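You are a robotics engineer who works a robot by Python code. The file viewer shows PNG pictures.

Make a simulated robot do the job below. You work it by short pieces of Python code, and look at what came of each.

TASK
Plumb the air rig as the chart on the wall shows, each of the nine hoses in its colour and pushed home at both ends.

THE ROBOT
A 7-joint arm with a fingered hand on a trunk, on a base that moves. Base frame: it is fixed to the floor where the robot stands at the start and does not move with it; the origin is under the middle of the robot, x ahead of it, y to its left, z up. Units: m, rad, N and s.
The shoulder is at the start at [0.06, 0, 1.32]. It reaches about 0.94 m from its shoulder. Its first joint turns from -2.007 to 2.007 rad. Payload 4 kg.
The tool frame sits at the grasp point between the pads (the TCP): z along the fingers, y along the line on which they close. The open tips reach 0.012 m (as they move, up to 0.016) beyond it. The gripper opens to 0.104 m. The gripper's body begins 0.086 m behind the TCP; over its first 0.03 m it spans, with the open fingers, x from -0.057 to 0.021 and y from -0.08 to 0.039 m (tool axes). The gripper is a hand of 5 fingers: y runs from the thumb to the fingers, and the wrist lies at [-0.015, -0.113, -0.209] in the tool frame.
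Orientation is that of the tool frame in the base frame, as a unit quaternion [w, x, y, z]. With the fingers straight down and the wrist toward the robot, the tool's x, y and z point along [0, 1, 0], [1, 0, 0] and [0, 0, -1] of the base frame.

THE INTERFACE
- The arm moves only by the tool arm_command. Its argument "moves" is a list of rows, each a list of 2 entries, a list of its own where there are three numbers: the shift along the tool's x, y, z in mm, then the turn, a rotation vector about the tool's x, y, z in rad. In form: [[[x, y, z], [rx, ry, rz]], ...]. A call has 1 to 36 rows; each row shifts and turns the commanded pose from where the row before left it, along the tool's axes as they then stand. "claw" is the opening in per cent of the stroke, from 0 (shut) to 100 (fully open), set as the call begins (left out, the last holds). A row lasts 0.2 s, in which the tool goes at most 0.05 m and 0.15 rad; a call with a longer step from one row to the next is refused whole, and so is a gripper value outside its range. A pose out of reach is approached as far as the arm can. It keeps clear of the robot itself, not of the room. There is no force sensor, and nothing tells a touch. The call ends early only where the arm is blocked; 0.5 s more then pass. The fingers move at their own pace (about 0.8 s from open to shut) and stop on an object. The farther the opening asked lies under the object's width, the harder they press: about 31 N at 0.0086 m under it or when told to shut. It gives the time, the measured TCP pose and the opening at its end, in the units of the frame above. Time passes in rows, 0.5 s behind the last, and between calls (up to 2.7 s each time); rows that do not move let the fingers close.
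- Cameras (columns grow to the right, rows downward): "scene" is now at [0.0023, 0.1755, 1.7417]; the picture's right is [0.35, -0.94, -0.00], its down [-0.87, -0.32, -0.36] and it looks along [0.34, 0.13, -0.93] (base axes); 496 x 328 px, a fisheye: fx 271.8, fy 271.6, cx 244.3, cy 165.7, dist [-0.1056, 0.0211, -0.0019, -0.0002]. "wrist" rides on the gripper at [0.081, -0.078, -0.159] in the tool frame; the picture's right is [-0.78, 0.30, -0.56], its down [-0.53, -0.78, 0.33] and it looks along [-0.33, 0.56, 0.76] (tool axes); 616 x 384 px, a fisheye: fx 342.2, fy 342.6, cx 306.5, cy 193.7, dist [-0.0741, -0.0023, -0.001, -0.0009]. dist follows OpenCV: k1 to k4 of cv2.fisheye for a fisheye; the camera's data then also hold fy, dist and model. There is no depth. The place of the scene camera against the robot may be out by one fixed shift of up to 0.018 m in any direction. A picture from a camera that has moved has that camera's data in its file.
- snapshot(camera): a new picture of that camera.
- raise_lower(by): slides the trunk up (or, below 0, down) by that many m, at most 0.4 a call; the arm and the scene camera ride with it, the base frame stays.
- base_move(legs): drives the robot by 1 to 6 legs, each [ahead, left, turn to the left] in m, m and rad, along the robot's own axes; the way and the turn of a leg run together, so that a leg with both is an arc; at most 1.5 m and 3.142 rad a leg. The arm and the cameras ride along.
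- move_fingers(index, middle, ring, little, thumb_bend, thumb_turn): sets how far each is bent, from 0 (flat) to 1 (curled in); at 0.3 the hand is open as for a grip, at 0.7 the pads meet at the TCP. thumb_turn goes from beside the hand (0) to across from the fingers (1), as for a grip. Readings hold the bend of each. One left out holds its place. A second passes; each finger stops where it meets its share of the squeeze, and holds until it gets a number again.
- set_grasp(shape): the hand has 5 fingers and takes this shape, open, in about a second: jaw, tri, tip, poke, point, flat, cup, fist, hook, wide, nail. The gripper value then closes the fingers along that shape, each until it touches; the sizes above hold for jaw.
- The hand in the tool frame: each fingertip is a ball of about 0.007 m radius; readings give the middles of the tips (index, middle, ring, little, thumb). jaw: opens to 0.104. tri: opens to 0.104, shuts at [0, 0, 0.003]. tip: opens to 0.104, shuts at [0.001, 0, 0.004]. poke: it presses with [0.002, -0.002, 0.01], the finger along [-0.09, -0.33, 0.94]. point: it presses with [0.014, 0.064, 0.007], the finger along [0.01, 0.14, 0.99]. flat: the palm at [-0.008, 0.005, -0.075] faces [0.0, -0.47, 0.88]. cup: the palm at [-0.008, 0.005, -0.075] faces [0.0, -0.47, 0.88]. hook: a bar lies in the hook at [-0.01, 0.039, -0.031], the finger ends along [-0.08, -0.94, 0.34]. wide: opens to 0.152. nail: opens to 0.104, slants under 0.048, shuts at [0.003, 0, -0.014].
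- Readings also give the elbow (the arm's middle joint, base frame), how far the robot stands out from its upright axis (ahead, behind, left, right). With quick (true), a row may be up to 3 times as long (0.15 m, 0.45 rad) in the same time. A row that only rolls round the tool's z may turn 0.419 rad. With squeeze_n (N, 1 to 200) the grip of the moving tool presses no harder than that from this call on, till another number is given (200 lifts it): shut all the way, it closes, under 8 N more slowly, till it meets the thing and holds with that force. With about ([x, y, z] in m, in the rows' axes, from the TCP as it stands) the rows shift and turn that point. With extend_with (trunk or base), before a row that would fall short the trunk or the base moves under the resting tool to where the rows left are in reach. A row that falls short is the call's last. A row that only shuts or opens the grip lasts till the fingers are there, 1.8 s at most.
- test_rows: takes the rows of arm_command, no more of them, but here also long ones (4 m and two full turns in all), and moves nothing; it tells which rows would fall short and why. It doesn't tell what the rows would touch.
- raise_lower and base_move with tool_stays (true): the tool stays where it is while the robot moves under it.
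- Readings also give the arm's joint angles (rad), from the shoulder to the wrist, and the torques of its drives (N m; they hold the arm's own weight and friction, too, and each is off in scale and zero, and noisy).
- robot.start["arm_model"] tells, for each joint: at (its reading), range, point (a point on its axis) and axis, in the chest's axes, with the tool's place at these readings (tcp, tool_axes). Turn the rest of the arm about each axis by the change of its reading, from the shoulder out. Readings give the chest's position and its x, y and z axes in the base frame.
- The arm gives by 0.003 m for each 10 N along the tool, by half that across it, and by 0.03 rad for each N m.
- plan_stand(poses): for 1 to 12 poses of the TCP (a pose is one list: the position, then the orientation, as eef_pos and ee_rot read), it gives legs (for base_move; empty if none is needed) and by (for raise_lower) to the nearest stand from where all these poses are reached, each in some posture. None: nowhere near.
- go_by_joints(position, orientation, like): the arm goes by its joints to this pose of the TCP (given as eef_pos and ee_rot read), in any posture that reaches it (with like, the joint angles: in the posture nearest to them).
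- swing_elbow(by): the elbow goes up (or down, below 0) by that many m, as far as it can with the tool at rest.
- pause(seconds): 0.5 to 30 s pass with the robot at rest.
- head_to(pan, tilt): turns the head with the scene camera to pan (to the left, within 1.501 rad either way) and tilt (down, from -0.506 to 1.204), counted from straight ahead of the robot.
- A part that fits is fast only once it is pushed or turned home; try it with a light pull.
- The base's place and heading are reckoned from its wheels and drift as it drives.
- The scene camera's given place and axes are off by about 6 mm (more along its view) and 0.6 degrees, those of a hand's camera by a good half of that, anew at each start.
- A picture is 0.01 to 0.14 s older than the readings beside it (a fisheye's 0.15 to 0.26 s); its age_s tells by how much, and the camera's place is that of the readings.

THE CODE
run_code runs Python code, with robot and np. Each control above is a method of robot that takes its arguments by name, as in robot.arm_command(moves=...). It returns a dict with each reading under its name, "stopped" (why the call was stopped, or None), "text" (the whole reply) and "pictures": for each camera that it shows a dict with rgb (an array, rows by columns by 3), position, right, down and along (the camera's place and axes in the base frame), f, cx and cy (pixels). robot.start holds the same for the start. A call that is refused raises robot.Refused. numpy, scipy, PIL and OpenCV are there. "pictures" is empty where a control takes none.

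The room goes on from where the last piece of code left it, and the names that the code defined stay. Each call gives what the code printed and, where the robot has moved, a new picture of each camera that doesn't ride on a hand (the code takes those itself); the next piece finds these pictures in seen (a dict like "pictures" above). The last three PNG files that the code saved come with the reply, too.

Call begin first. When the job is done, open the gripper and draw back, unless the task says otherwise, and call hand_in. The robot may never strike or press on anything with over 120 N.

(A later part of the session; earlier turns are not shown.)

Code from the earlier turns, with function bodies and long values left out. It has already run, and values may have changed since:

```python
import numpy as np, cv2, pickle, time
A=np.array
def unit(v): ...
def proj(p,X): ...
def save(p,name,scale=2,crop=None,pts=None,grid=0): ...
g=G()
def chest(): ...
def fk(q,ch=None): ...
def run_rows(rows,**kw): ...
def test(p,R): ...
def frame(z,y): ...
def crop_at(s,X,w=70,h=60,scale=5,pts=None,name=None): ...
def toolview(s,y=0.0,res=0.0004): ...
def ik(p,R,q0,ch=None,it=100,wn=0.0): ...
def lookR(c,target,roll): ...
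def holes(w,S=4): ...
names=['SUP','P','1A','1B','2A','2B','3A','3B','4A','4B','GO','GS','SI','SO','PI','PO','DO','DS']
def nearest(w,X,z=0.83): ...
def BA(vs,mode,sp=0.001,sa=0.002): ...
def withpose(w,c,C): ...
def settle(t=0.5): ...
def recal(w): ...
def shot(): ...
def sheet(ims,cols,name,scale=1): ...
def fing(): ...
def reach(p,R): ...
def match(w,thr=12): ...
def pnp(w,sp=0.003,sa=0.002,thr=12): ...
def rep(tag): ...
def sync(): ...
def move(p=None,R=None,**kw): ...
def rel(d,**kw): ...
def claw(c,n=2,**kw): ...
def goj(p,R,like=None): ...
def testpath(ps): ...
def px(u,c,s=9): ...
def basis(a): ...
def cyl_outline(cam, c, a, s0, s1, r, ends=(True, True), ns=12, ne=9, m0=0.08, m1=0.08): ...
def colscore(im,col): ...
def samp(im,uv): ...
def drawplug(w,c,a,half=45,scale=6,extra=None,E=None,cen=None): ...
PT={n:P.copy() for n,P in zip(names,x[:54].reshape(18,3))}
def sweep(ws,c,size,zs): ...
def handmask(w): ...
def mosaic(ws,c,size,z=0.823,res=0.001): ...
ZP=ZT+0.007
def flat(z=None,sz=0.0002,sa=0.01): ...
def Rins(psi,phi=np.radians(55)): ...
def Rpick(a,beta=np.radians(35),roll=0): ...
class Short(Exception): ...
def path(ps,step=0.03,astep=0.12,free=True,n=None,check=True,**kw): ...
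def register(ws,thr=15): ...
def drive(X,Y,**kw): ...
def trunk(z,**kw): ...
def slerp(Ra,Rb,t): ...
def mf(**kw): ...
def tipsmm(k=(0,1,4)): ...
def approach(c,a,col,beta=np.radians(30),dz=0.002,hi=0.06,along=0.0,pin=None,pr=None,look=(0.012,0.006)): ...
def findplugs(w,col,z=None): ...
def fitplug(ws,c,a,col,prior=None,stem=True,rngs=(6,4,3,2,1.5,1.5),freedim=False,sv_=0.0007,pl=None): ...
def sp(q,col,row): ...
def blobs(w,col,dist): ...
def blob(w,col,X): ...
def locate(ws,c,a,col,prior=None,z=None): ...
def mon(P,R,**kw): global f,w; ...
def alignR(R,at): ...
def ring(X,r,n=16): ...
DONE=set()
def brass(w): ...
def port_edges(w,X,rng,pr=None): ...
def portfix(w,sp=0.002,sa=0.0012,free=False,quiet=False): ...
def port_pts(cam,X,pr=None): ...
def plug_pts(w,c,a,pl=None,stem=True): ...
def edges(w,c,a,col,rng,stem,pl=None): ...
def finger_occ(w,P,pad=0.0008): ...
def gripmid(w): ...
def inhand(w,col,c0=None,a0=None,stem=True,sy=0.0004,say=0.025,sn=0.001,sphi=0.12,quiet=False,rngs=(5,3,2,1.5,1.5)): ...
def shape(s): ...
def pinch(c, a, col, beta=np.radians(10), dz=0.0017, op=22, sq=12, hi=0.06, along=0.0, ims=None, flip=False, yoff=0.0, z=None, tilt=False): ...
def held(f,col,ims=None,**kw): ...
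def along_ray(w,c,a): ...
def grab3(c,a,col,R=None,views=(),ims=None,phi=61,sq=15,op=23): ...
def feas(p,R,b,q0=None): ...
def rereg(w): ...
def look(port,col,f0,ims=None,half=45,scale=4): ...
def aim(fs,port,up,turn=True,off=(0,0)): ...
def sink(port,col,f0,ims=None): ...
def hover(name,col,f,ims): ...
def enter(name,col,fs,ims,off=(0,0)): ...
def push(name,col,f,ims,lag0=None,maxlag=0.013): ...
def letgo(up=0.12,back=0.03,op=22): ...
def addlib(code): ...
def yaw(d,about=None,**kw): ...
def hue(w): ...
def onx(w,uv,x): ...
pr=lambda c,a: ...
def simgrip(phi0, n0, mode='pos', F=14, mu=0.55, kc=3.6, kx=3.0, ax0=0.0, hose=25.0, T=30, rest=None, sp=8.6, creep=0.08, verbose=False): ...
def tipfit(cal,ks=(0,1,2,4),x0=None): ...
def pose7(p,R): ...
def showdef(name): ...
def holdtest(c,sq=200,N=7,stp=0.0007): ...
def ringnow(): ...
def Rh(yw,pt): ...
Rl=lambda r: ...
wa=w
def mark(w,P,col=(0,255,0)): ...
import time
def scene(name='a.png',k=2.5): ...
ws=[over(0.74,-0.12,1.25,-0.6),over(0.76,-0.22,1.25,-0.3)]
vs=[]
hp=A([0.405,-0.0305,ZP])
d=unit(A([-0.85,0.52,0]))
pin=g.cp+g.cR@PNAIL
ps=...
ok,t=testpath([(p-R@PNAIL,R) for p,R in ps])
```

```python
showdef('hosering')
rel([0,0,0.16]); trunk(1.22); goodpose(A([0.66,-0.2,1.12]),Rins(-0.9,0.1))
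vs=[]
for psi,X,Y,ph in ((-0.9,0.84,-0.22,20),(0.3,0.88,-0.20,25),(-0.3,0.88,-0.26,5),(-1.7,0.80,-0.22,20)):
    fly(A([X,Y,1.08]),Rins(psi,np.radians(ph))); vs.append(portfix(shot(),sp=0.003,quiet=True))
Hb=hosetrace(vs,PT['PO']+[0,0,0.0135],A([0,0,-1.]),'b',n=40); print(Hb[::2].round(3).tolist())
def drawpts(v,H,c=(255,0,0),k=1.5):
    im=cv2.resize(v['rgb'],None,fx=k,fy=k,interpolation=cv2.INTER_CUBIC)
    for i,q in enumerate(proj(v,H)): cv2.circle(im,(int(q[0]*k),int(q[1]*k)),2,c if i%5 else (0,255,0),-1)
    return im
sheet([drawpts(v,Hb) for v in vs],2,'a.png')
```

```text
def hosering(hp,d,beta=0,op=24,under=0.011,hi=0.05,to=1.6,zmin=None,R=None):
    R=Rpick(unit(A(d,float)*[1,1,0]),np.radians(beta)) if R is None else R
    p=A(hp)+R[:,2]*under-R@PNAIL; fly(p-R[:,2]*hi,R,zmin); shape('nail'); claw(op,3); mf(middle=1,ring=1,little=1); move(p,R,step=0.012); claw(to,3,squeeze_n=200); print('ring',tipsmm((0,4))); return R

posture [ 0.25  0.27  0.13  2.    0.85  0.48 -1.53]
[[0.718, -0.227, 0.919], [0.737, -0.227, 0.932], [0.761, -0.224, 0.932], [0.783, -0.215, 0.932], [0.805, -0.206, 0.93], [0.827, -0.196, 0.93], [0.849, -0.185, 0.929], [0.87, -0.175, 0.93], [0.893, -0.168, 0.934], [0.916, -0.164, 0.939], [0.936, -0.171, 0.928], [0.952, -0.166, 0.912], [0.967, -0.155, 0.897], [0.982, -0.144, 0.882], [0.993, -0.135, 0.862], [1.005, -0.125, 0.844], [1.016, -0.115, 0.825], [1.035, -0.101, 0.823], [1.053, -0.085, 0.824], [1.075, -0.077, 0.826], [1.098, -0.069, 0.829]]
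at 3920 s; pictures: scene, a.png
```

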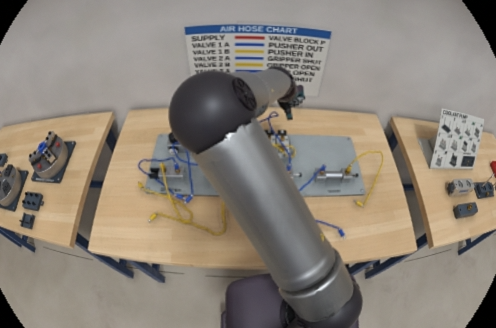

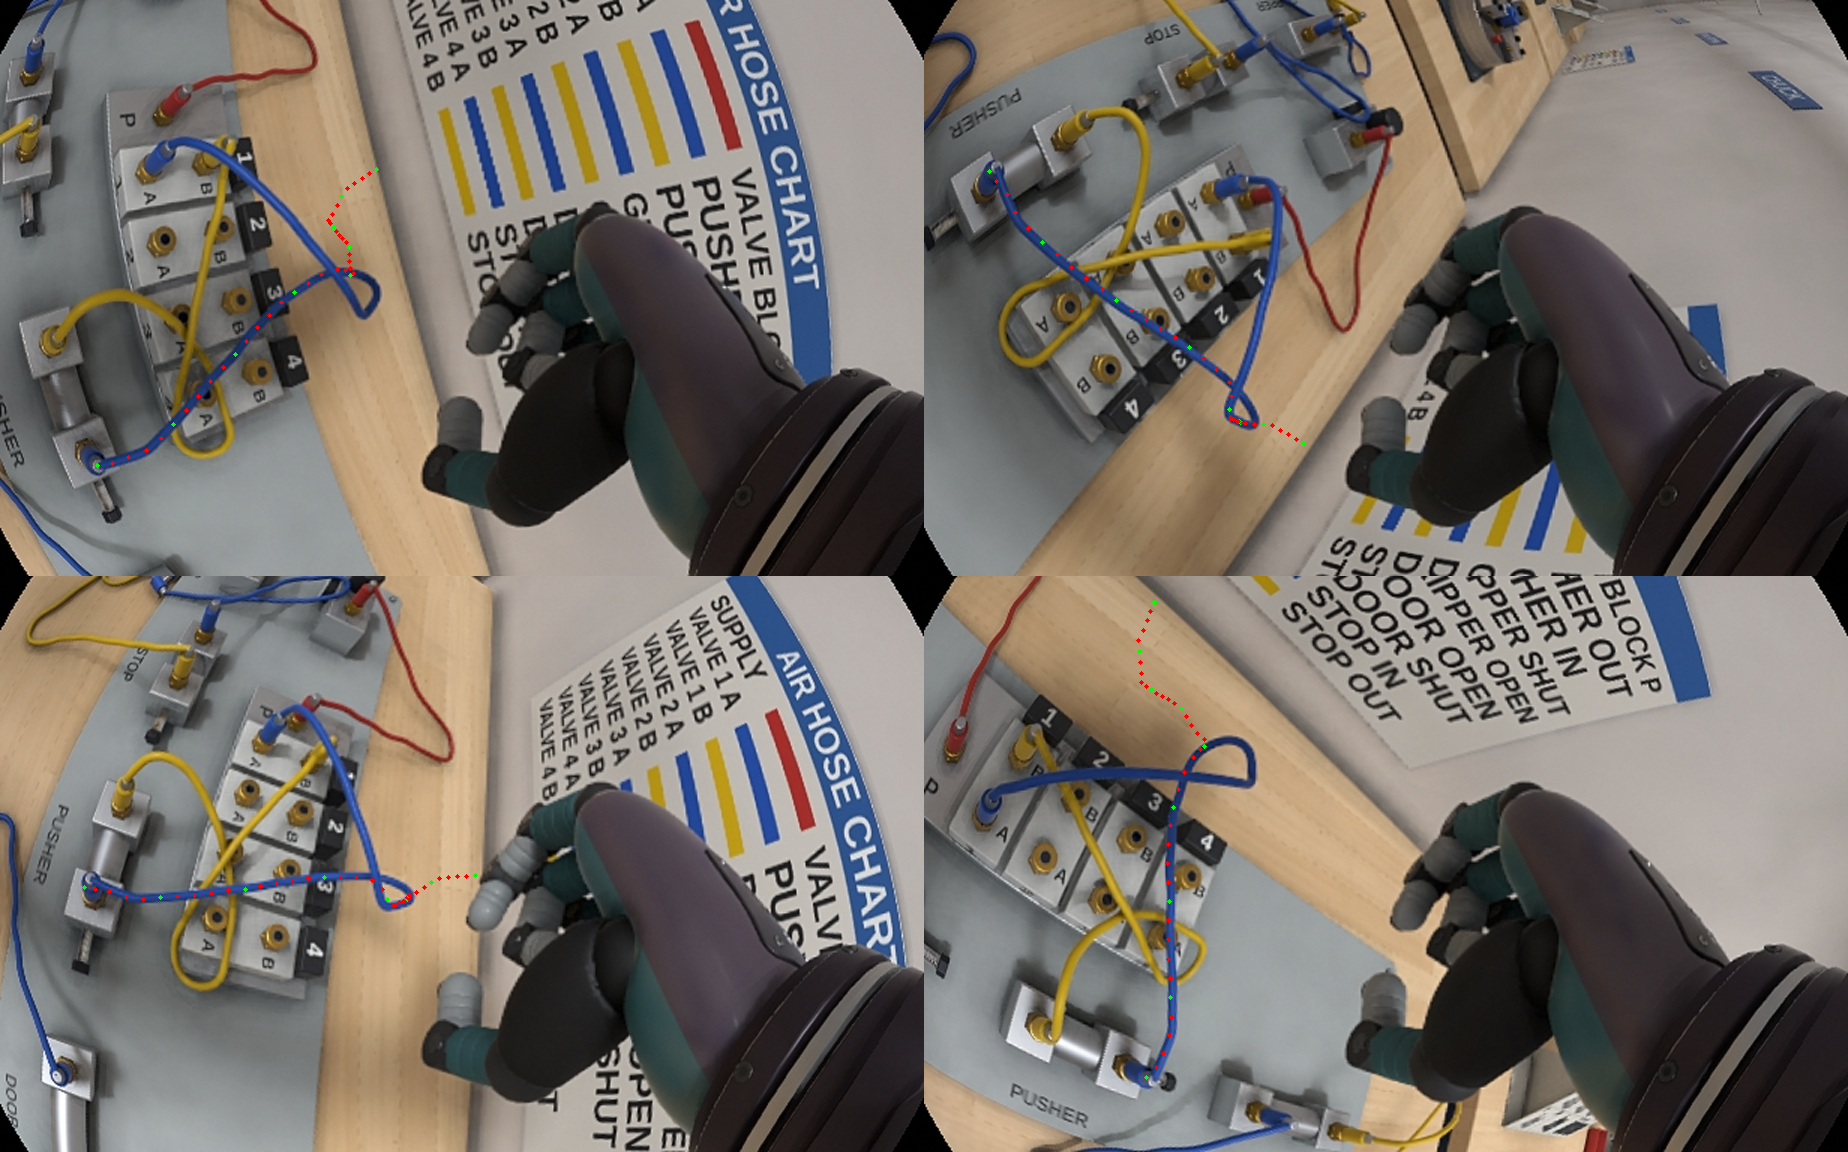

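```python
Ha=hosetrace(vs,PT['1A']+[0,0,0.0135],A([0,0,-1.]),'b',n=17); print(Ha.round(3).tolist())
sheet([drawpts(v,Ha,k=1.2) for v in vs],2,'a.png')
```

```text
[[0.815, -0.062, 0.927], [0.813, -0.066, 0.916], [0.816, -0.066, 0.904], [0.819, -0.059, 0.895], [0.821, -0.049, 0.888], [0.821, -0.039, 0.881], [0.822, -0.03, 0.874], [0.824, -0.022, 0.865], [0.825, -0.014, 0.856], [0.826, -0.007, 0.846], [0.827, -0.0, 0.837], [0.827, 0.008, 0.828], [0.828, 0.019, 0.822], [0.833, 0.03, 0.822], [0.841, 0.038, 0.823], [0.849, 0.047, 0.823], [0.861, 0.051, 0.822], [0.873, 0.053, 0.823]]
at 3920 s; pictures: a.png
```

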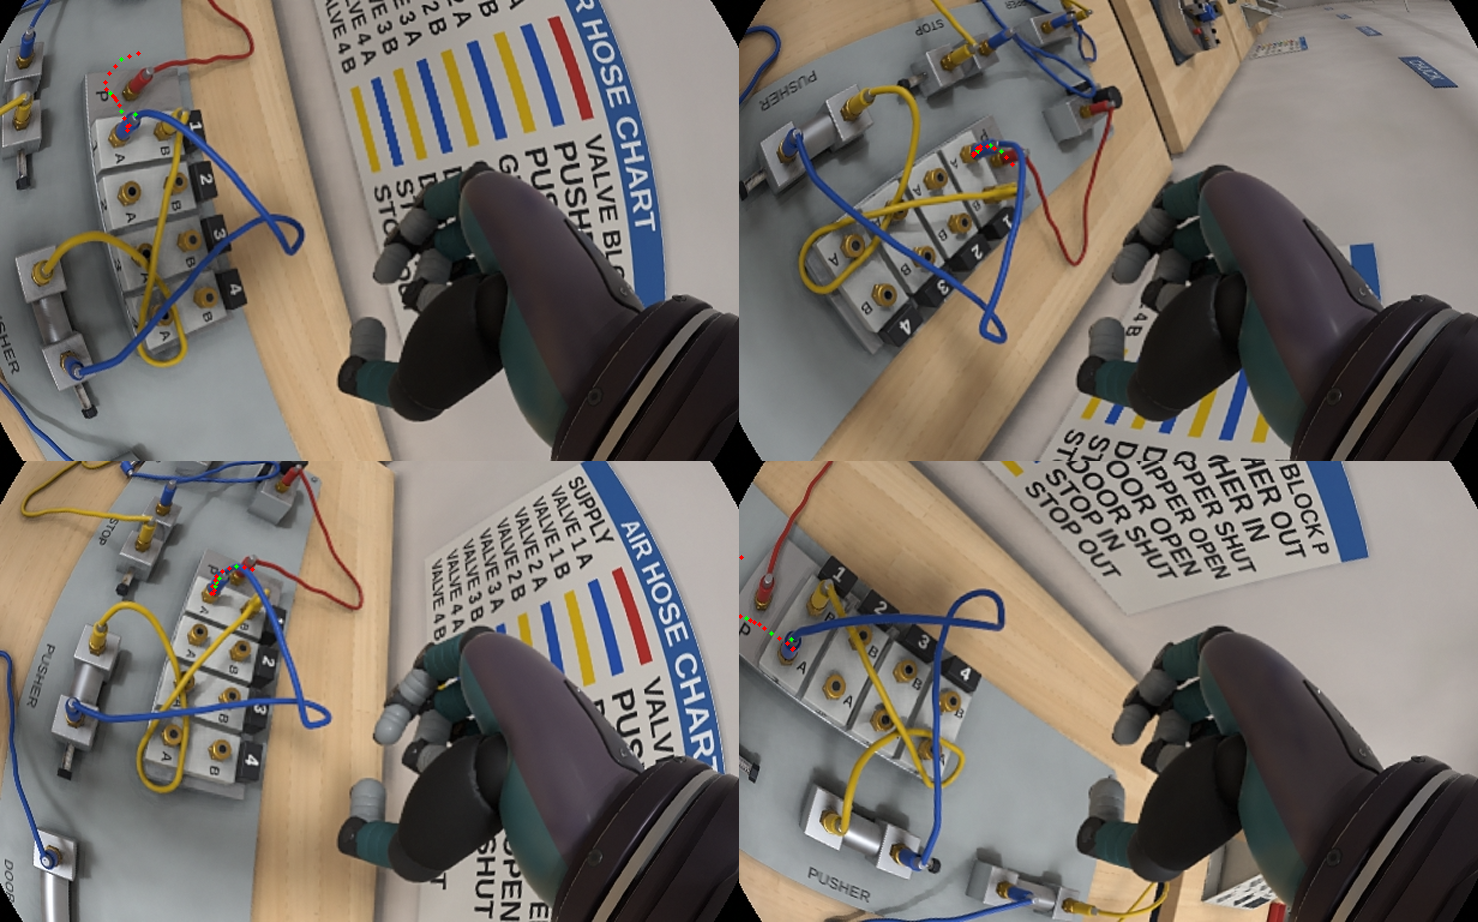

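```python
o=[vs[3],vs[0],vs[1],vs[2]]
for uv in ((880,623),(905,622),(935,623),(970,625),(995,627)):
    print(uv,hosept(o,((uv[0]-739)/1.2,(uv[1]-461)/1.2),'b'))
```

```text
(880, 623) []
(905, 622) []
(935, 623) []
(970, 625) []
(995, 627) []
at 3920 s; pictures: none, as the robot has not moved
```

```python
for uv in ((880,621),(905,622),(970,625),(995,627)):
    print(uv)
    for j in range(3): print('   ',j,[p.round(3).tolist() for p in hosept([vs[3],vs[j]],((uv[0]-739)/1.2,(uv[1]-461)/1.2),'b',zr=(0.93,1.05))])
```

```text
(880, 621)
    0 [[0.849, -0.11, 0.971]]
    1 [[0.84, -0.108, 0.989]]
    2 [[0.838, -0.107, 0.994]]
(905, 622)
    0 [[0.857, -0.125, 0.976]]
    1 [[0.848, -0.122, 0.993]]
    2 [[0.846, -0.121, 0.998]]
(970, 625)
    0 [[0.889, -0.171, 0.974]]
    1 [[0.876, -0.163, 0.993], [0.898, -0.177, 0.959]]
    2 [[0.873, -0.161, 0.999], [0.895, -0.175, 0.964]]
(995, 627)
    0 [[0.879, -0.175, 1.006], [0.909, -0.195, 0.964]]
    1 [[0.895, -0.186, 0.984]]
    2 [[0.89, -0.182, 0.99]]
at 3920 s; pictures: none, as the robot has not moved
```

```python
R=hosering(A([0.862,-0.143,0.996]),A([-0.57,0.82,0]),beta=0,op=40,under=0.02,hi=0.06,zmin=1.06)
w=shot(); save(w,'b.png',1.5); tq0=A(g.last['joint torques'])
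ringto([A([0.82,-0.14,1.04]),A([0.76,-0.125,1.055]),A([0.70,-0.10,1.02])],step=0.012); s=scene('a.png'); w=shot(); save(w,'c.png',1.5); print(g.p-g.cp)
```

```text
ring [[3.7, 3.9, -14.0], [2.9, -11.8, -15.2]]
[-0.0011  0.0007 -0.0006]
at 3934 s; pictures: scene, b.png, a.png, c.png
```

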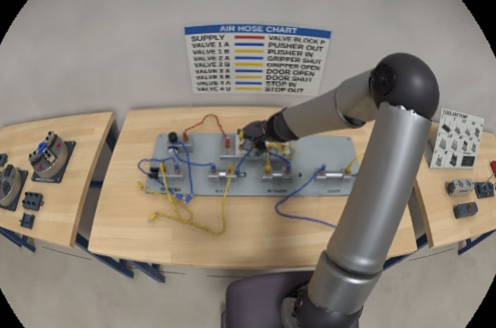

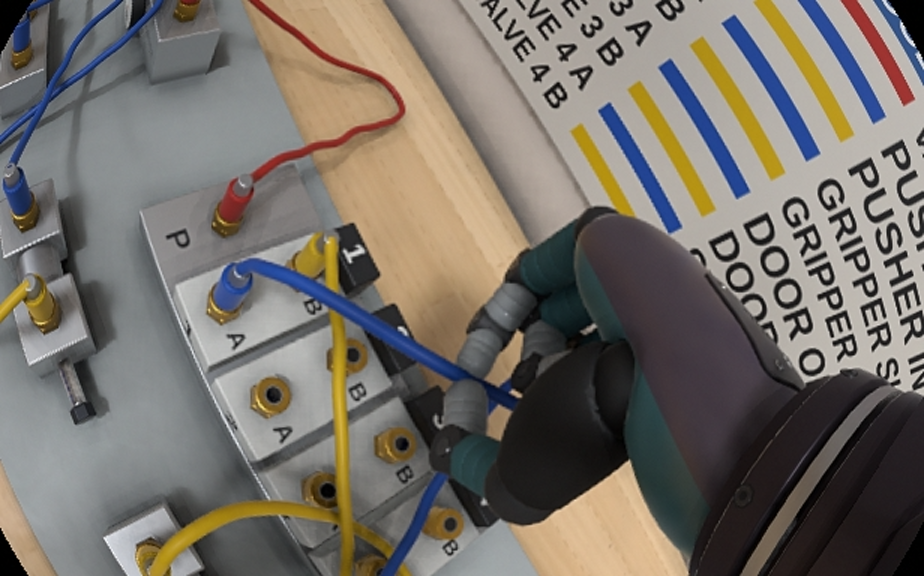

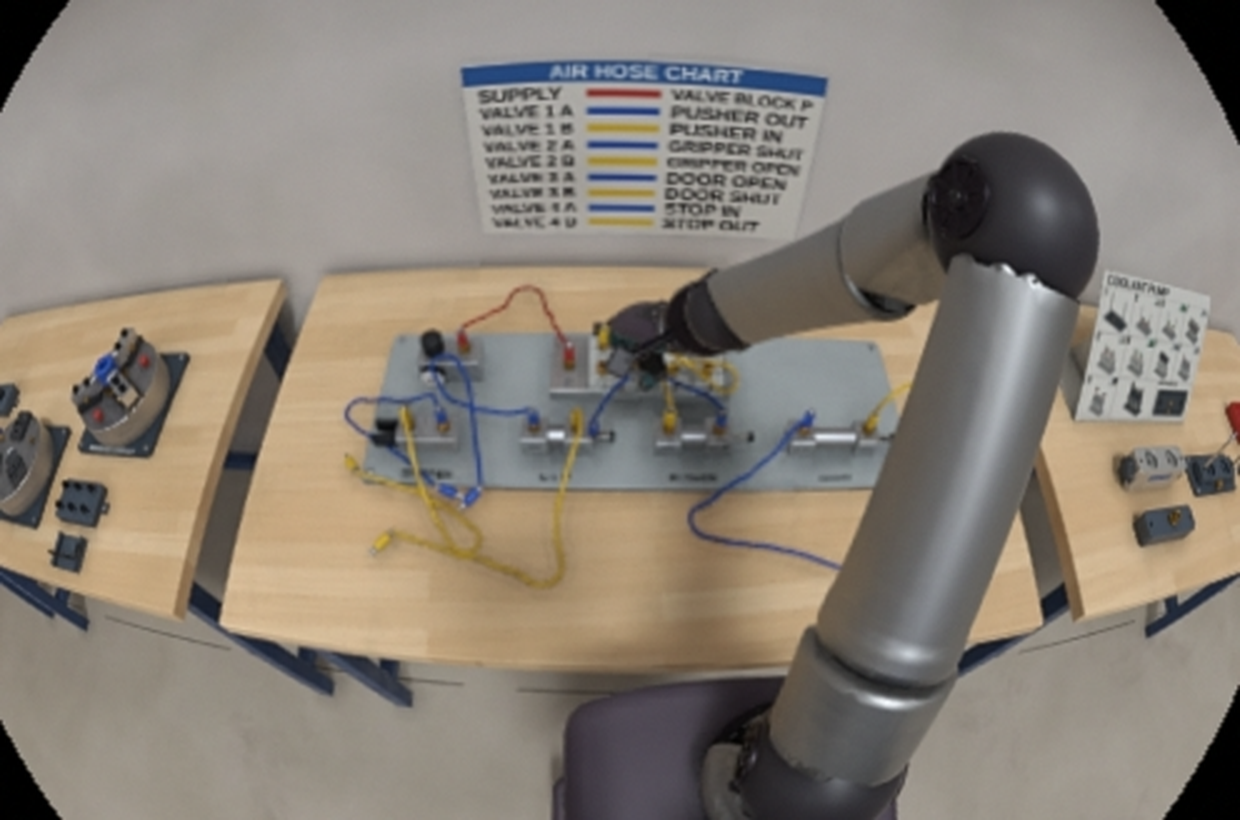

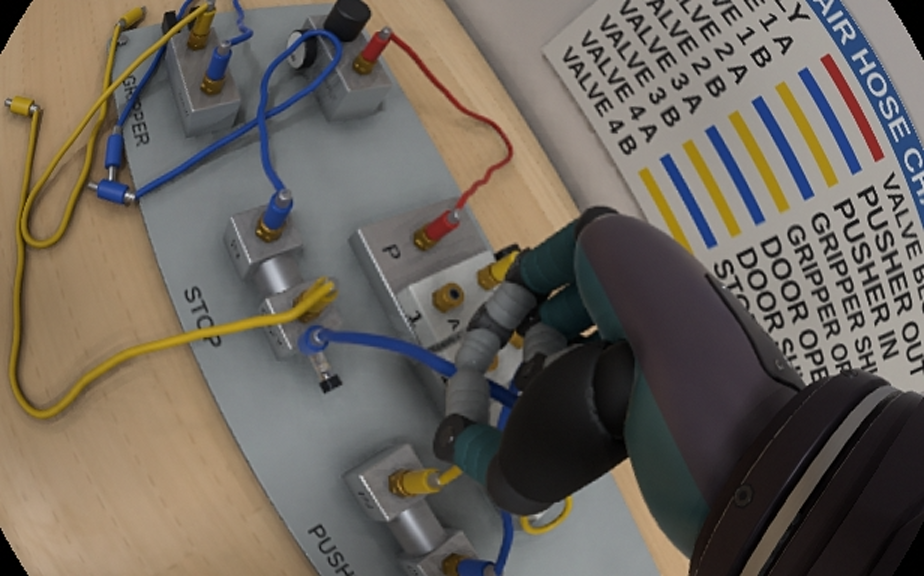

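```python
DONE.discard('1A')
R=Rins(-0.8,np.radians(-5))
ringto([(A([0.64,-0.13,1.0]),R),(A([0.60,-0.15,0.93]),R),(A([0.595,-0.155,0.87]),R),(A([0.60,-0.16,0.838]),R)],step=0.012); save(shot(),'c.png',1.5)
letgo(24,0.12)
w=look_top((0.62,-0.17),size=(0.44,0.36),psi=-0.9,h=0.38,res=0.00045,px=(200,170))
```

```text
at 3947 s; pictures: scene, c.png, b.png
```

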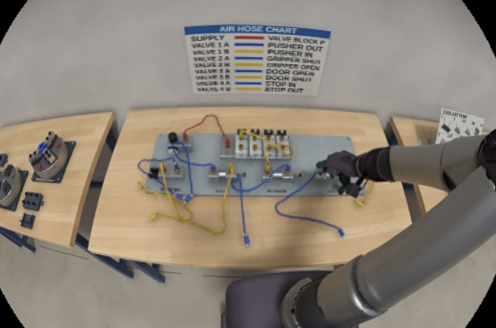

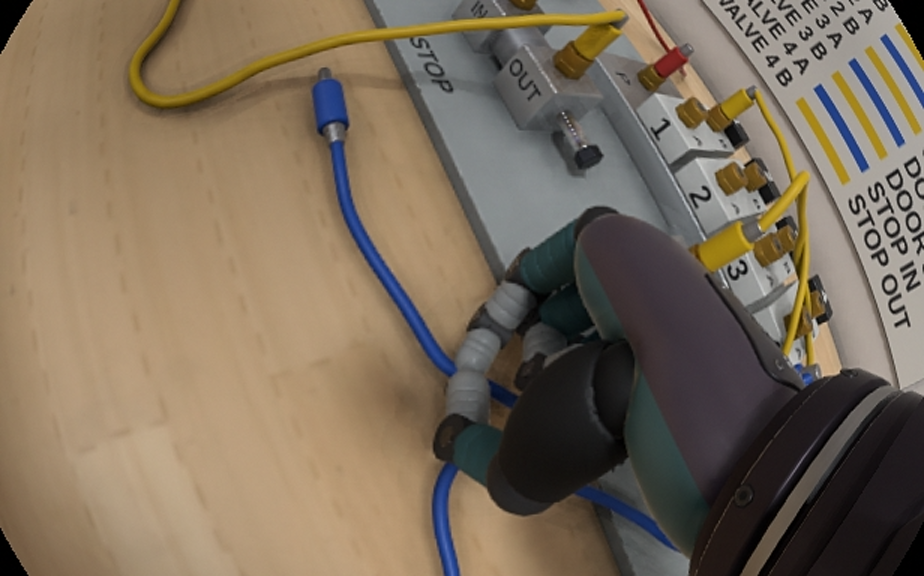

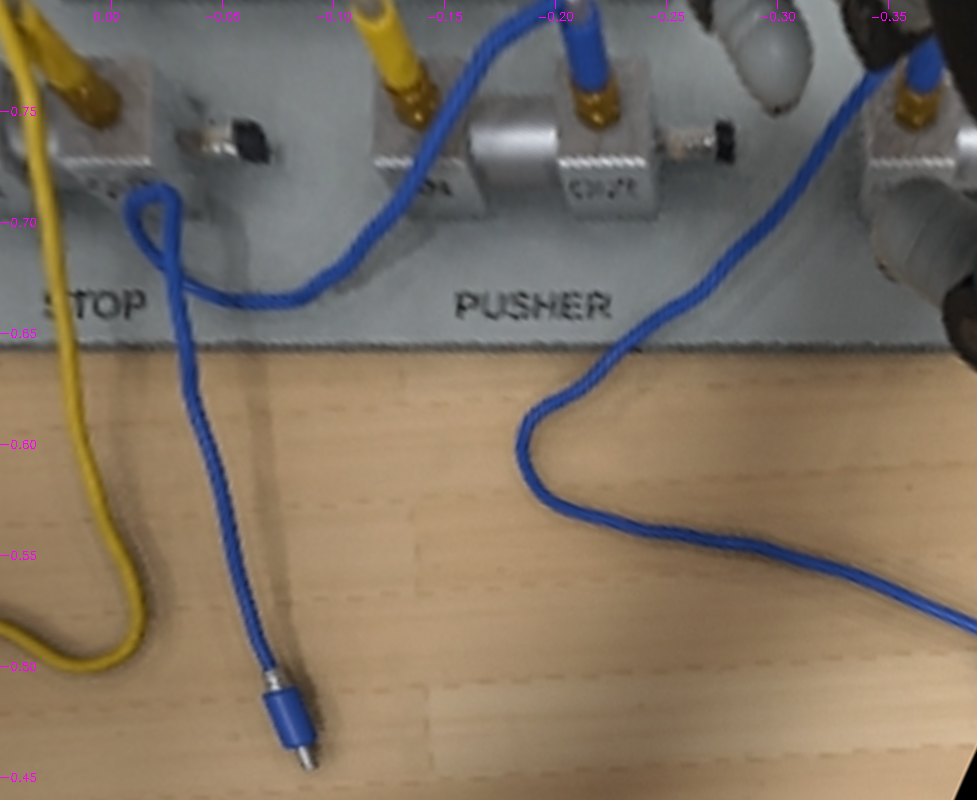

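```python
fly(A([0.62,-0.15,1.1]),Rins(-0.9,0.1)); drive(0.14,-0.05)
ws=[over(0.76,-0.10,1.2,-0.6),over(0.78,-0.2,1.2,-0.3)]; register(ws,thr=22); w3=portfix(shot())
w=look_top((0.50,-0.07),size=(0.14,0.14),psi=0.1,h=0.26,res=0.0002,px=(200,170))
hp,d=flatgrab(wa,(0.477,-0.08),(-0.94,-0.34),'b',L=0.0115,name='b.png')
vs=views2([0.49,-0.075,0.83],psis=(-0.3,0.6),phi=10,h=0.05); print(grab3(vs,[0.477,-0.08,ZP],[-0.94,-0.34,0],'b',L=0.012,name='a.png',dry=True)[:2])
```

```text
chest [ 0.1411 -0.0435  1.2208]
Traceback (most recent call last):
  File "code340", line 2, in <module>
    ws=[over(0.76,-0.10,1.2,-0.6),over(0.78,-0.2,1.2,-0.3)]; register(ws,thr=22); w3=portfix(shot())
                                  ~~~~^^^^^^^^^^^^^^^^^^^^
Short: would fall short: row 1 (row 1: joint 4 at its end (1 is at the shoulder); short by 0.02 m and 0.052 rad; no clear posture reaches the last pose from here; it does with the base 0.1 m ahead and 0.0 to the left; it does with the tool turned by [0.471, -0.227, 0.087] rad about the base axes; with extend_with the robot looks for a place from which the rows are in reach)
at 3956 s; pictures: scene
```

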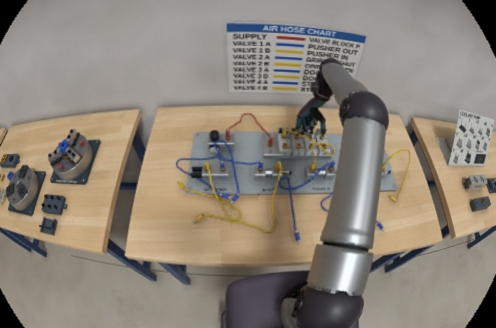

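```python
showdef('portfix'); showdef('port_edges'); showdef('port_pts'); showdef('zfix'); showdef('gapscan'); showdef('levelview')
```

```text
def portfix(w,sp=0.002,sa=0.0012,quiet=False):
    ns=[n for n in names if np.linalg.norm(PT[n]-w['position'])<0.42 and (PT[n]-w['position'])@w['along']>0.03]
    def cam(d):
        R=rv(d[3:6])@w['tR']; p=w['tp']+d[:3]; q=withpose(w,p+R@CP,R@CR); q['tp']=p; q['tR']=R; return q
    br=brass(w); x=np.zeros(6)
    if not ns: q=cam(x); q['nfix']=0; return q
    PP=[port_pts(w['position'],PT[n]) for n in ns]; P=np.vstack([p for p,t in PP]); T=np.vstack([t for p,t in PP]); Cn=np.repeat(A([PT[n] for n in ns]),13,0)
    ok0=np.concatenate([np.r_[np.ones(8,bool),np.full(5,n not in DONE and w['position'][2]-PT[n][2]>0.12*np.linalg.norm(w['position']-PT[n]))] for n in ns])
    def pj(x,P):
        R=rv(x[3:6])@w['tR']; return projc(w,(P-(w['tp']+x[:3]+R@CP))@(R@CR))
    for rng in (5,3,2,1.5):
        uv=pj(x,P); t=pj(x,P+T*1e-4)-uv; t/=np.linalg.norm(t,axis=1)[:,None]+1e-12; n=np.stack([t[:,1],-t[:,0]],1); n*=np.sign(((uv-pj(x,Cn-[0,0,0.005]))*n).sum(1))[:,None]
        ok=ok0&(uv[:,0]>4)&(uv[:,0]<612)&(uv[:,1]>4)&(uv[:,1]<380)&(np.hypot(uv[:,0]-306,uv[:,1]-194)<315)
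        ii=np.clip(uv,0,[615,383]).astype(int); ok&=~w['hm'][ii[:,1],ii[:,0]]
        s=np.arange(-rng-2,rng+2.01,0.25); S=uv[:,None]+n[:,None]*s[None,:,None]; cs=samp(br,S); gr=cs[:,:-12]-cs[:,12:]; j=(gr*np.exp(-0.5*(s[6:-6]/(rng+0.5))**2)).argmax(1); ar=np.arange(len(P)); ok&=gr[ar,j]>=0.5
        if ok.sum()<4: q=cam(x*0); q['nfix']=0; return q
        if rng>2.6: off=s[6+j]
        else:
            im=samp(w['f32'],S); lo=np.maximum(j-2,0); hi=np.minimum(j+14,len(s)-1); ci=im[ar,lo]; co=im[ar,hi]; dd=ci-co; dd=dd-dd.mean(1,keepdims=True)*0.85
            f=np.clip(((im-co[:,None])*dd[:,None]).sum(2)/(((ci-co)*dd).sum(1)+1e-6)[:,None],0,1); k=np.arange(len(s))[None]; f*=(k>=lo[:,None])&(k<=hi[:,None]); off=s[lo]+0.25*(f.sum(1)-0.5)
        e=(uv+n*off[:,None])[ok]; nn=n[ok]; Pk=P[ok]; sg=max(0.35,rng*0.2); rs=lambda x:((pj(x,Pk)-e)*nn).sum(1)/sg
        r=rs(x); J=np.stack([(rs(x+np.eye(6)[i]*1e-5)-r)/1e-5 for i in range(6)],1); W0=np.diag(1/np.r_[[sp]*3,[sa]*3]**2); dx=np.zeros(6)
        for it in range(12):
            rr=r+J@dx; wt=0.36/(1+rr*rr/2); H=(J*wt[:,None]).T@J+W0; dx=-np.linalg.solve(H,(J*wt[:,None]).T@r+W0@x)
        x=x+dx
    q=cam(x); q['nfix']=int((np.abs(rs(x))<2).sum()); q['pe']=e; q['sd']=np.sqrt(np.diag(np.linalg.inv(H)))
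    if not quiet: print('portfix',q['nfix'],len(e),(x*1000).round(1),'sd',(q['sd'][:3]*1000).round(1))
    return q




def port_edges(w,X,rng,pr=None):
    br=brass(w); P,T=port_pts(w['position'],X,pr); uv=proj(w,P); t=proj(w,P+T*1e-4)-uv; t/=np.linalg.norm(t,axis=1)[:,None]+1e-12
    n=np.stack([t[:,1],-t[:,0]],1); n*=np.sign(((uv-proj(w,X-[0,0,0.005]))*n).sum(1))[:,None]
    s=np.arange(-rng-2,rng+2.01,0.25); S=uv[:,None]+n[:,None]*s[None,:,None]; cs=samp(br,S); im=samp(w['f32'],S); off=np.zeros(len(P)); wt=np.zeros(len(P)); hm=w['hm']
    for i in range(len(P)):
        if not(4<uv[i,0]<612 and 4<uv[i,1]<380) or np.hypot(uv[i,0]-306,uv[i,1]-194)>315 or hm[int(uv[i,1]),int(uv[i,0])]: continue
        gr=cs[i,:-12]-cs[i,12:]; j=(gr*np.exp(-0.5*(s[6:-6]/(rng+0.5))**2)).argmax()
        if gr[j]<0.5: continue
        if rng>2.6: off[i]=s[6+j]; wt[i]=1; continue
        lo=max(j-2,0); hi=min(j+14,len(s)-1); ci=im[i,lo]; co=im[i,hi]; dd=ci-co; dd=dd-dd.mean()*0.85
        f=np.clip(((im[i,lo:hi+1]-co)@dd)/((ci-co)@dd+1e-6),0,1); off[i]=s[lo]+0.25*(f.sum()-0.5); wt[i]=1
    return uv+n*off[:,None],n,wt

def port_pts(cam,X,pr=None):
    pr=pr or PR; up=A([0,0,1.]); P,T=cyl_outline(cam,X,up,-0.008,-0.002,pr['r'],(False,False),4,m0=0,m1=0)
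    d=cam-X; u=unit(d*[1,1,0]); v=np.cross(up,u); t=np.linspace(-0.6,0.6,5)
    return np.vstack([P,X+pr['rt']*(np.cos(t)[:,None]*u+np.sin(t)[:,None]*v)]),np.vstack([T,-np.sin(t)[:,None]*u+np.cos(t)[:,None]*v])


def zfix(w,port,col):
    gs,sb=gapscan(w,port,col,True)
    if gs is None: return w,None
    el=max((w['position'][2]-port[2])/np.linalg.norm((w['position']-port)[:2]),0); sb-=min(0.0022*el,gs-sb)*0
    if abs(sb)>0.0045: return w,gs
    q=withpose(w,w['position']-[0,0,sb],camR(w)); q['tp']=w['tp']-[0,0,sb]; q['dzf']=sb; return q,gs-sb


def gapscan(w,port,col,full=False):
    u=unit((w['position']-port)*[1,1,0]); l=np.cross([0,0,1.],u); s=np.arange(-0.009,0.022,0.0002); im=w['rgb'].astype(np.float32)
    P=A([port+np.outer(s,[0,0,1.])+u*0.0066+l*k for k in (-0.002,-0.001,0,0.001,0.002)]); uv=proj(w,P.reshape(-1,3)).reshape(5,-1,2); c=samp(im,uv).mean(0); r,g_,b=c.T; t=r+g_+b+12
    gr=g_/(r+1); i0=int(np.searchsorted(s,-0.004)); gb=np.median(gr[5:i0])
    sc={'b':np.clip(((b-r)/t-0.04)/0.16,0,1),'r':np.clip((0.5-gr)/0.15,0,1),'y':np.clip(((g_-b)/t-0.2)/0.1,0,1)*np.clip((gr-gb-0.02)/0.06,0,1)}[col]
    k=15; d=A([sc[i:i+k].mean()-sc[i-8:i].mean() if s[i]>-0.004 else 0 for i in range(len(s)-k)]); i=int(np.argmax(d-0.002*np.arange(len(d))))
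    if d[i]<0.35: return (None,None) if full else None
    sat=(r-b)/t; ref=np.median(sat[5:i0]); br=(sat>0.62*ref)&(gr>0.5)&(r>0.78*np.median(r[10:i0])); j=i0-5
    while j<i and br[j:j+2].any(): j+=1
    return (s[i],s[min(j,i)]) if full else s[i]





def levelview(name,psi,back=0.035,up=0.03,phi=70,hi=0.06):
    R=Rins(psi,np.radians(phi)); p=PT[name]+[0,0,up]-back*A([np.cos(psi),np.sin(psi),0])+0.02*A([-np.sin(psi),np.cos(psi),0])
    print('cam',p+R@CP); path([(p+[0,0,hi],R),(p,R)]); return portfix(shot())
at 3956 s; pictures: none, as the robot has not moved
```

```python
addlib('''
def applyreg(x,c0,ws=()):
    Q=Rz(x[3]); g.ang-=x[3]; g.off=Q@(g.off-c0)+c0+x[:3]; g.cp=Q@(g.cp-c0)+c0+x[:3]; g.cR=Q@g.cR; upd(g.last); out=[]
    for w in ws:
        q=withpose(w,Q@(w['position']-c0)+c0+x[:3],Q@camR(w)); q['tp']=Q@(w['tp']-c0)+c0+x[:3]; q['tR']=Q@w['tR']; out.append(q)
    return out

def reg2(ws,coarse=0.014):
    c0=A([0.78,-0.1,0.88]); P=A([PT[n] for n in names])
    if coarse:
        B=[cv2.GaussianBlur(brass(w).astype(np.float32)*(1-np.clip(csmap(w,'y'),0,1))*(~w['hm']),(0,0),2.5) for w in ws]; best=(-1,None)
        for yaw in np.arange(-0.018,0.019,0.006):
            for dx in np.arange(-coarse,coarse+1e-4,0.002):
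                for dy in np.arange(-coarse,coarse+1e-4,0.002):
                    Pp=(P-[0,0,0.006]-c0-[dx,dy,0])@Rz(yaw)+c0; s=0
                    for w,b in zip(ws,B):
                        uv=proj(w,Pp); ok=(uv[:,0]>4)&(uv[:,0]<611)&(uv[:,1]>4)&(uv[:,1]<379)&((Pp-w['position'])@w['along']>0.03); s+=samp(b,uv[ok][None]).sum() if ok.any() else 0
                    s-=abs(yaw)*10
                    if s>best[0]: best=(s,A([dx,dy,0,yaw]))
        print('coarse',(best[1]*1000).round(1)); ws=applyreg(best[1],c0,ws)
    for it in range(2):
        rows=[]
        for w in ws:
            q=portfix(w,sp=0.003,sa=0.004,quiet=True)
            if q['nfix']<15: continue
            uv=proj(q,P); ok=(uv[:,0]>4)&(uv[:,0]<611)&(uv[:,1]>4)&(uv[:,1]<379)&(np.linalg.norm(P-q['position'],axis=1)<0.42)&((P-q['position'])@q['along']>0.03); ii=np.clip(uv,0,[615,383]).astype(int); ok&=~w['hm'][ii[:,1],ii[:,0]]
            rows.append((w,P[ok],uv[ok],q['nfix']))
        def res(x):
            Q=Rz(x[3]); return np.concatenate([((proj(withpose(w,Q@(w['position']-c0)+c0+x[:3],Q@camR(w)),p)-uv)/np.sqrt(len(p))).ravel() for w,p,uv,n in rows]+[x/A([0.02,0.02,0.002,0.02])])
        s=least_squares(res,np.zeros(4),x_scale=0.001); print('reg2',[r[3] for r in rows],(s.x*1000).round(1),'px %.1f'%np.sqrt(2*s.cost/max(len(rows),1))); ws=applyreg(s.x,c0,ws)
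    return ws

def reg3(z=1.07,coarse=0.014):
    b=chest()[0]; ws=[]; Y=float(np.clip(b[1],-0.28,0.05))
    for psi,X,dY,ph in ((-0.9,0.76,-0.10,20),(0.2,0.78,-0.10,20),(-1.6,0.72,-0.16,15)):
        try: fly(A([X,Y+dY,z]),Rins(psi,np.radians(ph))); ws.append(shot())
        except Short as e: print('skip',psi,str(e)[:60])
    return reg2(ws,coarse)
''')
t0=time.time(); ws=reg3(); print(time.time()-t0)
sheet([drawpts(v,A([PT[n] for n in names]),k=1.2) for v in ws],2,'a.png')
```

```text
coarse [ 8.  0.  0. -6.]
reg2 [32, 40, 28] [ 0.7 -1.1  5.4  0.9] px 2.7
reg2 [32, 35, 27] [-1.2 -0.1  3.  -1.3] px 1.9
15.672083139419556
at 3966 s; pictures: scene, a.png
```

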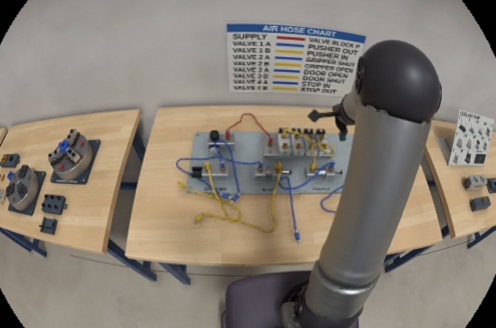

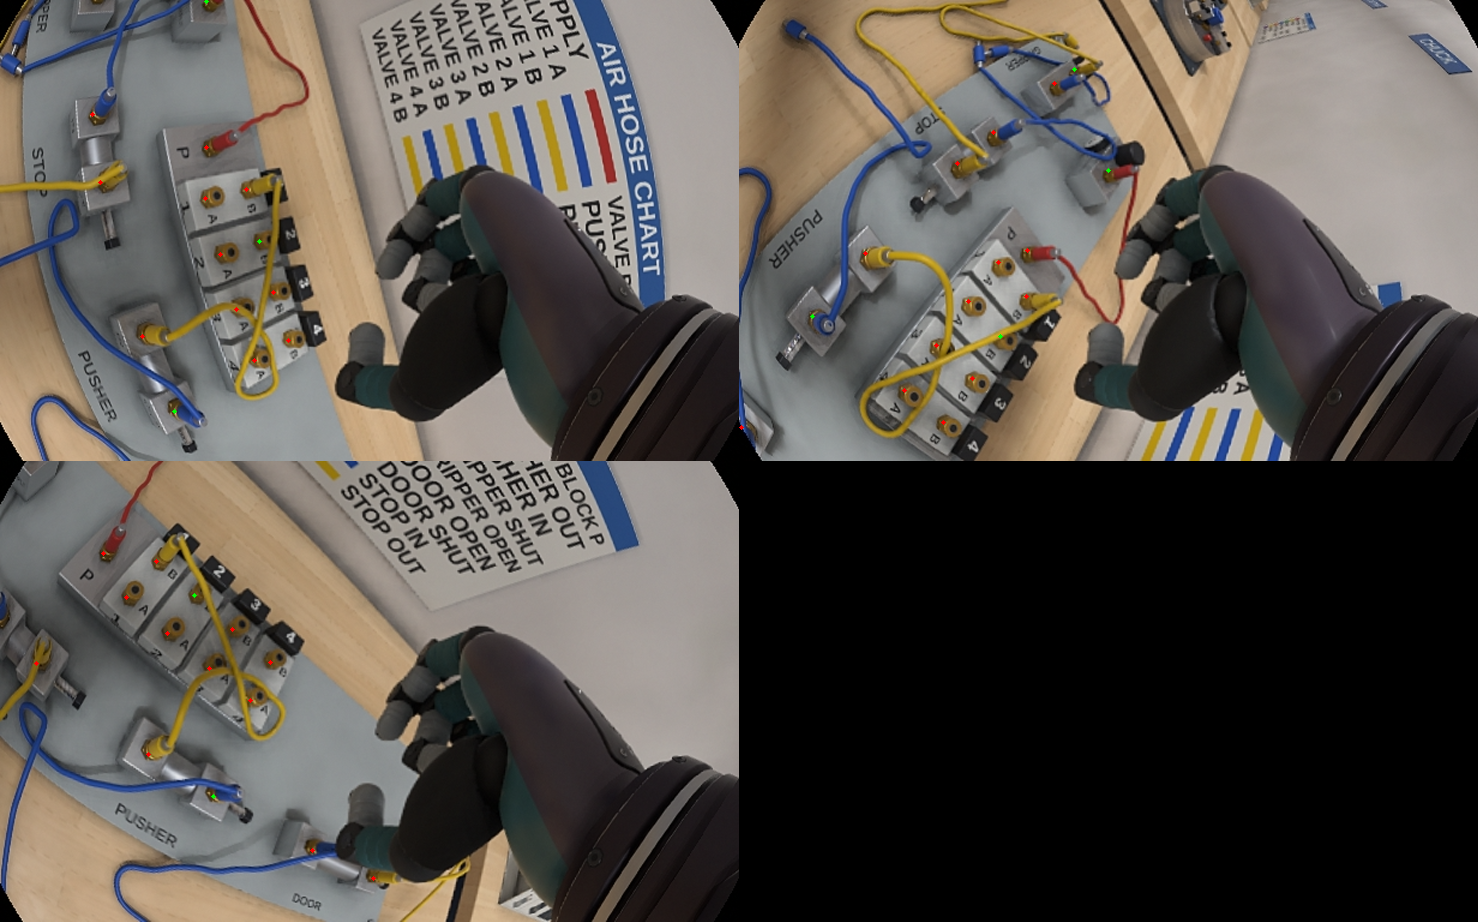

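```python
c0=A([0.78,-0.1,0.88]); ws=applyreg(A([-0.0075,0.0012,-0.0084,0.0064]),c0,ws)
addlib('''
def register(ws,thr=15):
    c0=A([0.78,-0.1,0.88])
    for t in (thr,5):
        obs=[[(i,u) for i,u in match(w,t) if names[i] not in DONE] for w in ws]
        def res(x):
            out=[]
            for k,(w,o) in enumerate(zip(ws,obs)):
                if not o: continue
                Q=Rz(x[3]); d=x[4+3*k:7+3*k]; q=withpose(w,Q@(w['position']-c0)+c0+x[:3]+d,Q@camR(w))
                out+= [((proj(q,A([PT[names[i]] for i,u in o]))-A([u for i,u in o]))/0.3).ravel(),d/0.0007]
            out.append(x[:4]/A([0.05,0.05,0.001,0.004])); out.append(x[4:]/0.1); return np.concatenate(out)
        s=least_squares(res,np.zeros(4+3*len(ws)),loss='soft_l1',x_scale=0.001); print('register',[len(o) for o in obs],(s.x[:4]*1000).round(1),'cost %.1f'%s.cost); ws=applyreg(s.x[:4],c0,ws)
    return ws

def reg3(z=1.07,thr=18):
    b=chest()[0]; ws=[]; Y=float(np.clip(b[1]*0.3-0.12,-0.24,-0.10))
    for psi,X,dY,ph in ((-0.9,0.79,-0.04,20),(0.2,0.78,0.0,20),(-1.6,0.74,-0.10,15)):
        try: fly(A([X,Y+dY,z]),Rins(psi,np.radians(ph))); ws.append(shot())
        except Short as e: print('skip',psi,str(e)[:60])
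    ws=register(ws,thr); sheet([drawpts(v,A([PT[n] for n in names]),k=1.0) for v in ws],3,'a.png'); return ws
def drawpts(v,H,c=(255,0,0),k=1.5):
    im=cv2.resize(v['rgb'],None,fx=k,fy=k,interpolation=cv2.INTER_CUBIC)
    for i,q in enumerate(proj(v,H)): cv2.circle(im,(int((q[0]+.5)*k),int((q[1]+.5)*k)),2 if k>1.1 else 1,c if i%5 else (0,255,0),-1)
    return im
''')
ws=register(ws,15); print(g.off)
sheet([drawpts(v,A([PT[n] for n in names]),k=1.2) for v in ws],2,'a.png')
```

```text
register [5, 6, 6] [ 1.3 -1.4 -0.3 -2.1] cost 6.1
register [5, 6, 6] [ 0.   0.  -0.1 -0.3] cost 5.9
[-0.0043 -0.0043 -0.0005]
at 3966 s; pictures: a.png
```

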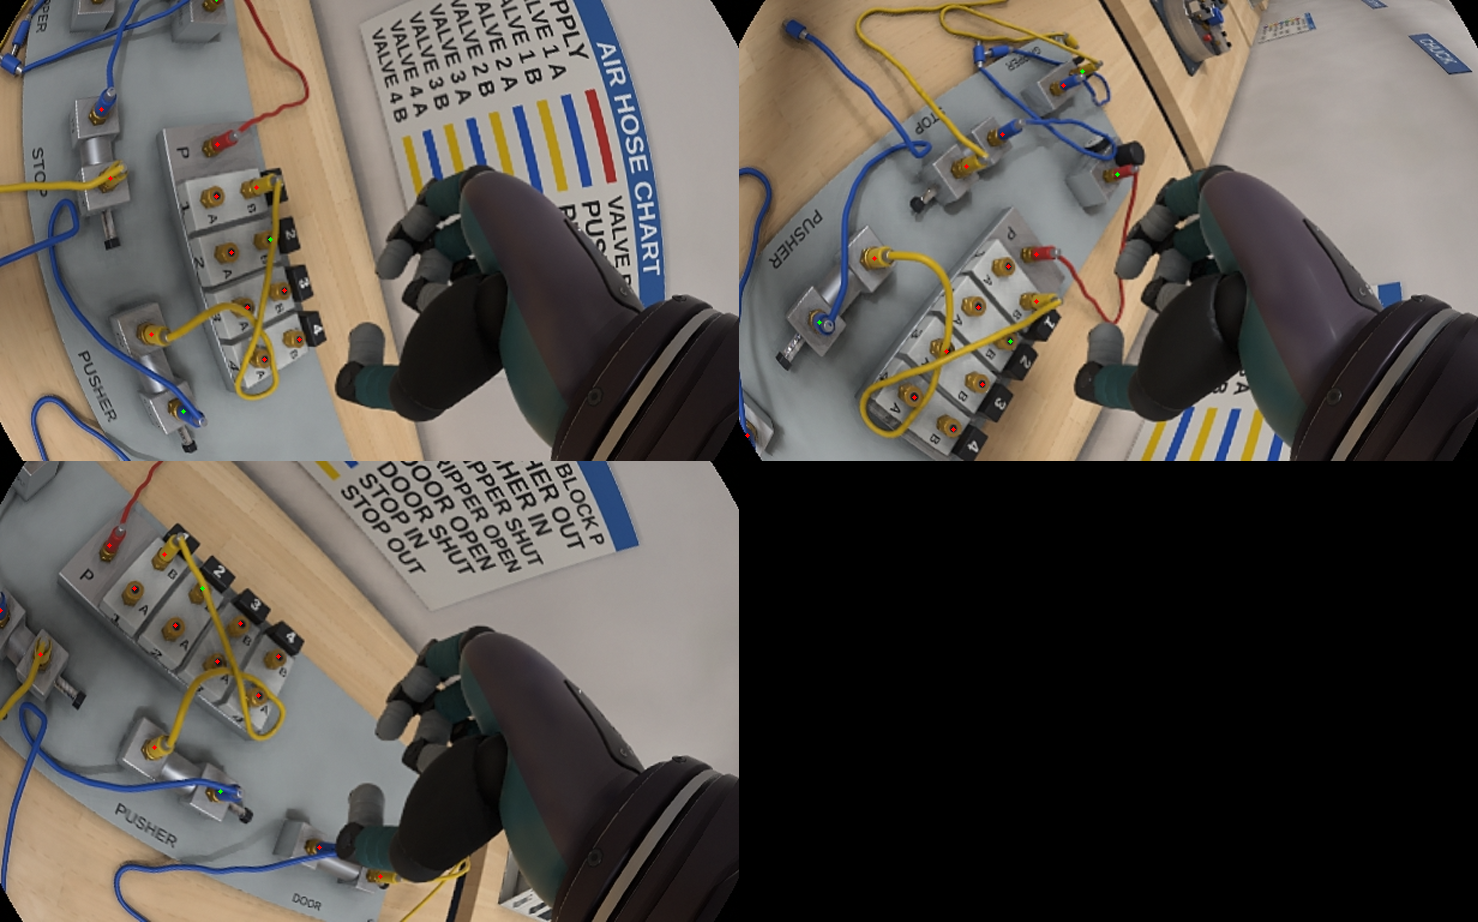

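```python
fly(A([0.60,-0.12,1.07]),Rins(-0.3,0.1))
vs=views2([0.50,-0.075,0.83],psis=(-0.3,0.6),phi=5,h=0.05); hp,d,R,touch=grab3(vs,[0.477,-0.08,ZP],[-0.94,-0.34,0],'b',L=0.011,name='a.png',dry=True); sheet([v['rgb'] for v in vs],2,'c.png')
```

```text
[0.1, 0.1] plug [ 0.4782 -0.0824  0.8301] [-0.913 -0.231 -0.337] droop 20 heading -166 106 106 0.13
[[0.497, -0.078, 0.837], [0.508, -0.075, 0.842], [0.519, -0.074, 0.847], [0.529, -0.073, 0.853]]
pinch at [ 0.5089 -0.076   0.8429] dir [-0.89 -0.13 -0.44] touch False
at 3973 s; pictures: scene, a.png, c.png
```

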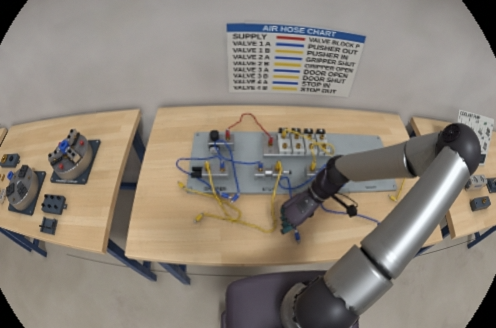

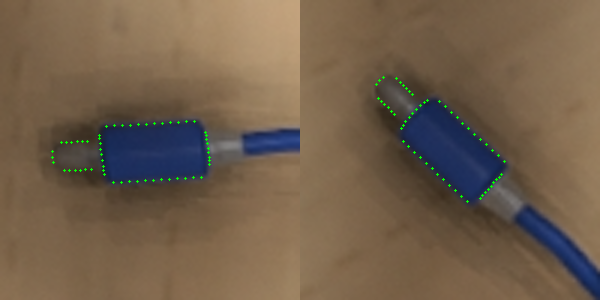

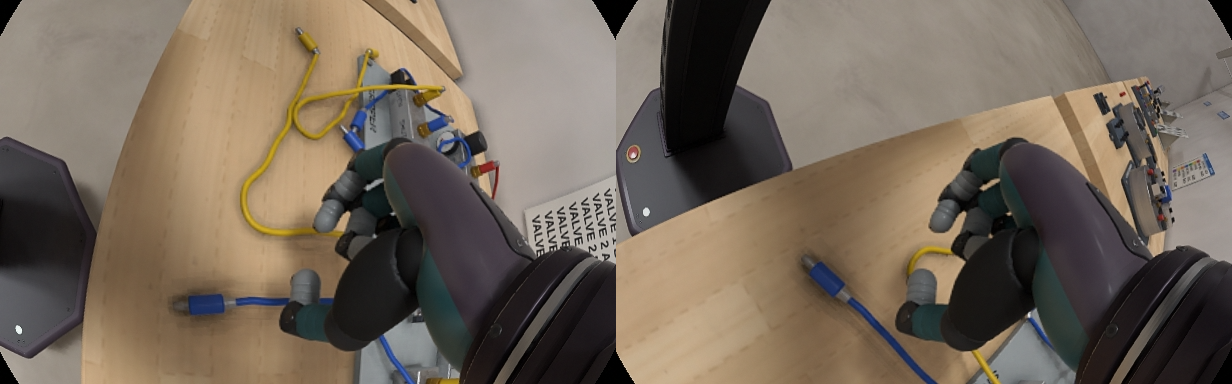

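```python
R=npinch(hp-[0,0,0.0005],d,R=R,touch=False,op=18); save(g.wpre,'b.png',1.5)
pin=g.cp+g.cR@PNAIL
ps=[(pin+[0.005,0,0.04],g.cR),(A([0.58,-0.06,0.98]),Rins(-0.5,np.radians(25))),(A([0.66,-0.03,1.03]),Rins(-1.4,np.radians(35)))]
ok,t=testpath([(p-R@PNAIL,R) for p,R in ps]); print(ok,t[:300])
ringto(ps,step=0.015,astep=0.08); settle(1); save(shot(),'c.png',1.5); s=scene('a.png'); print(tipsmm())
```

```text
npinch gap 5.0 [[5.2, 0.9, -14.7], [-8.8, -4.3, -52.8], [3.0, -4.1, -16.1]]
True every row is in reach
[[3.6, 4.8, -12.5], [-8.9, -2.4, -54.7], [2.0, -3.5, -14.3]]
at 3991 s; pictures: scene, b.png, c.png, a.png
```

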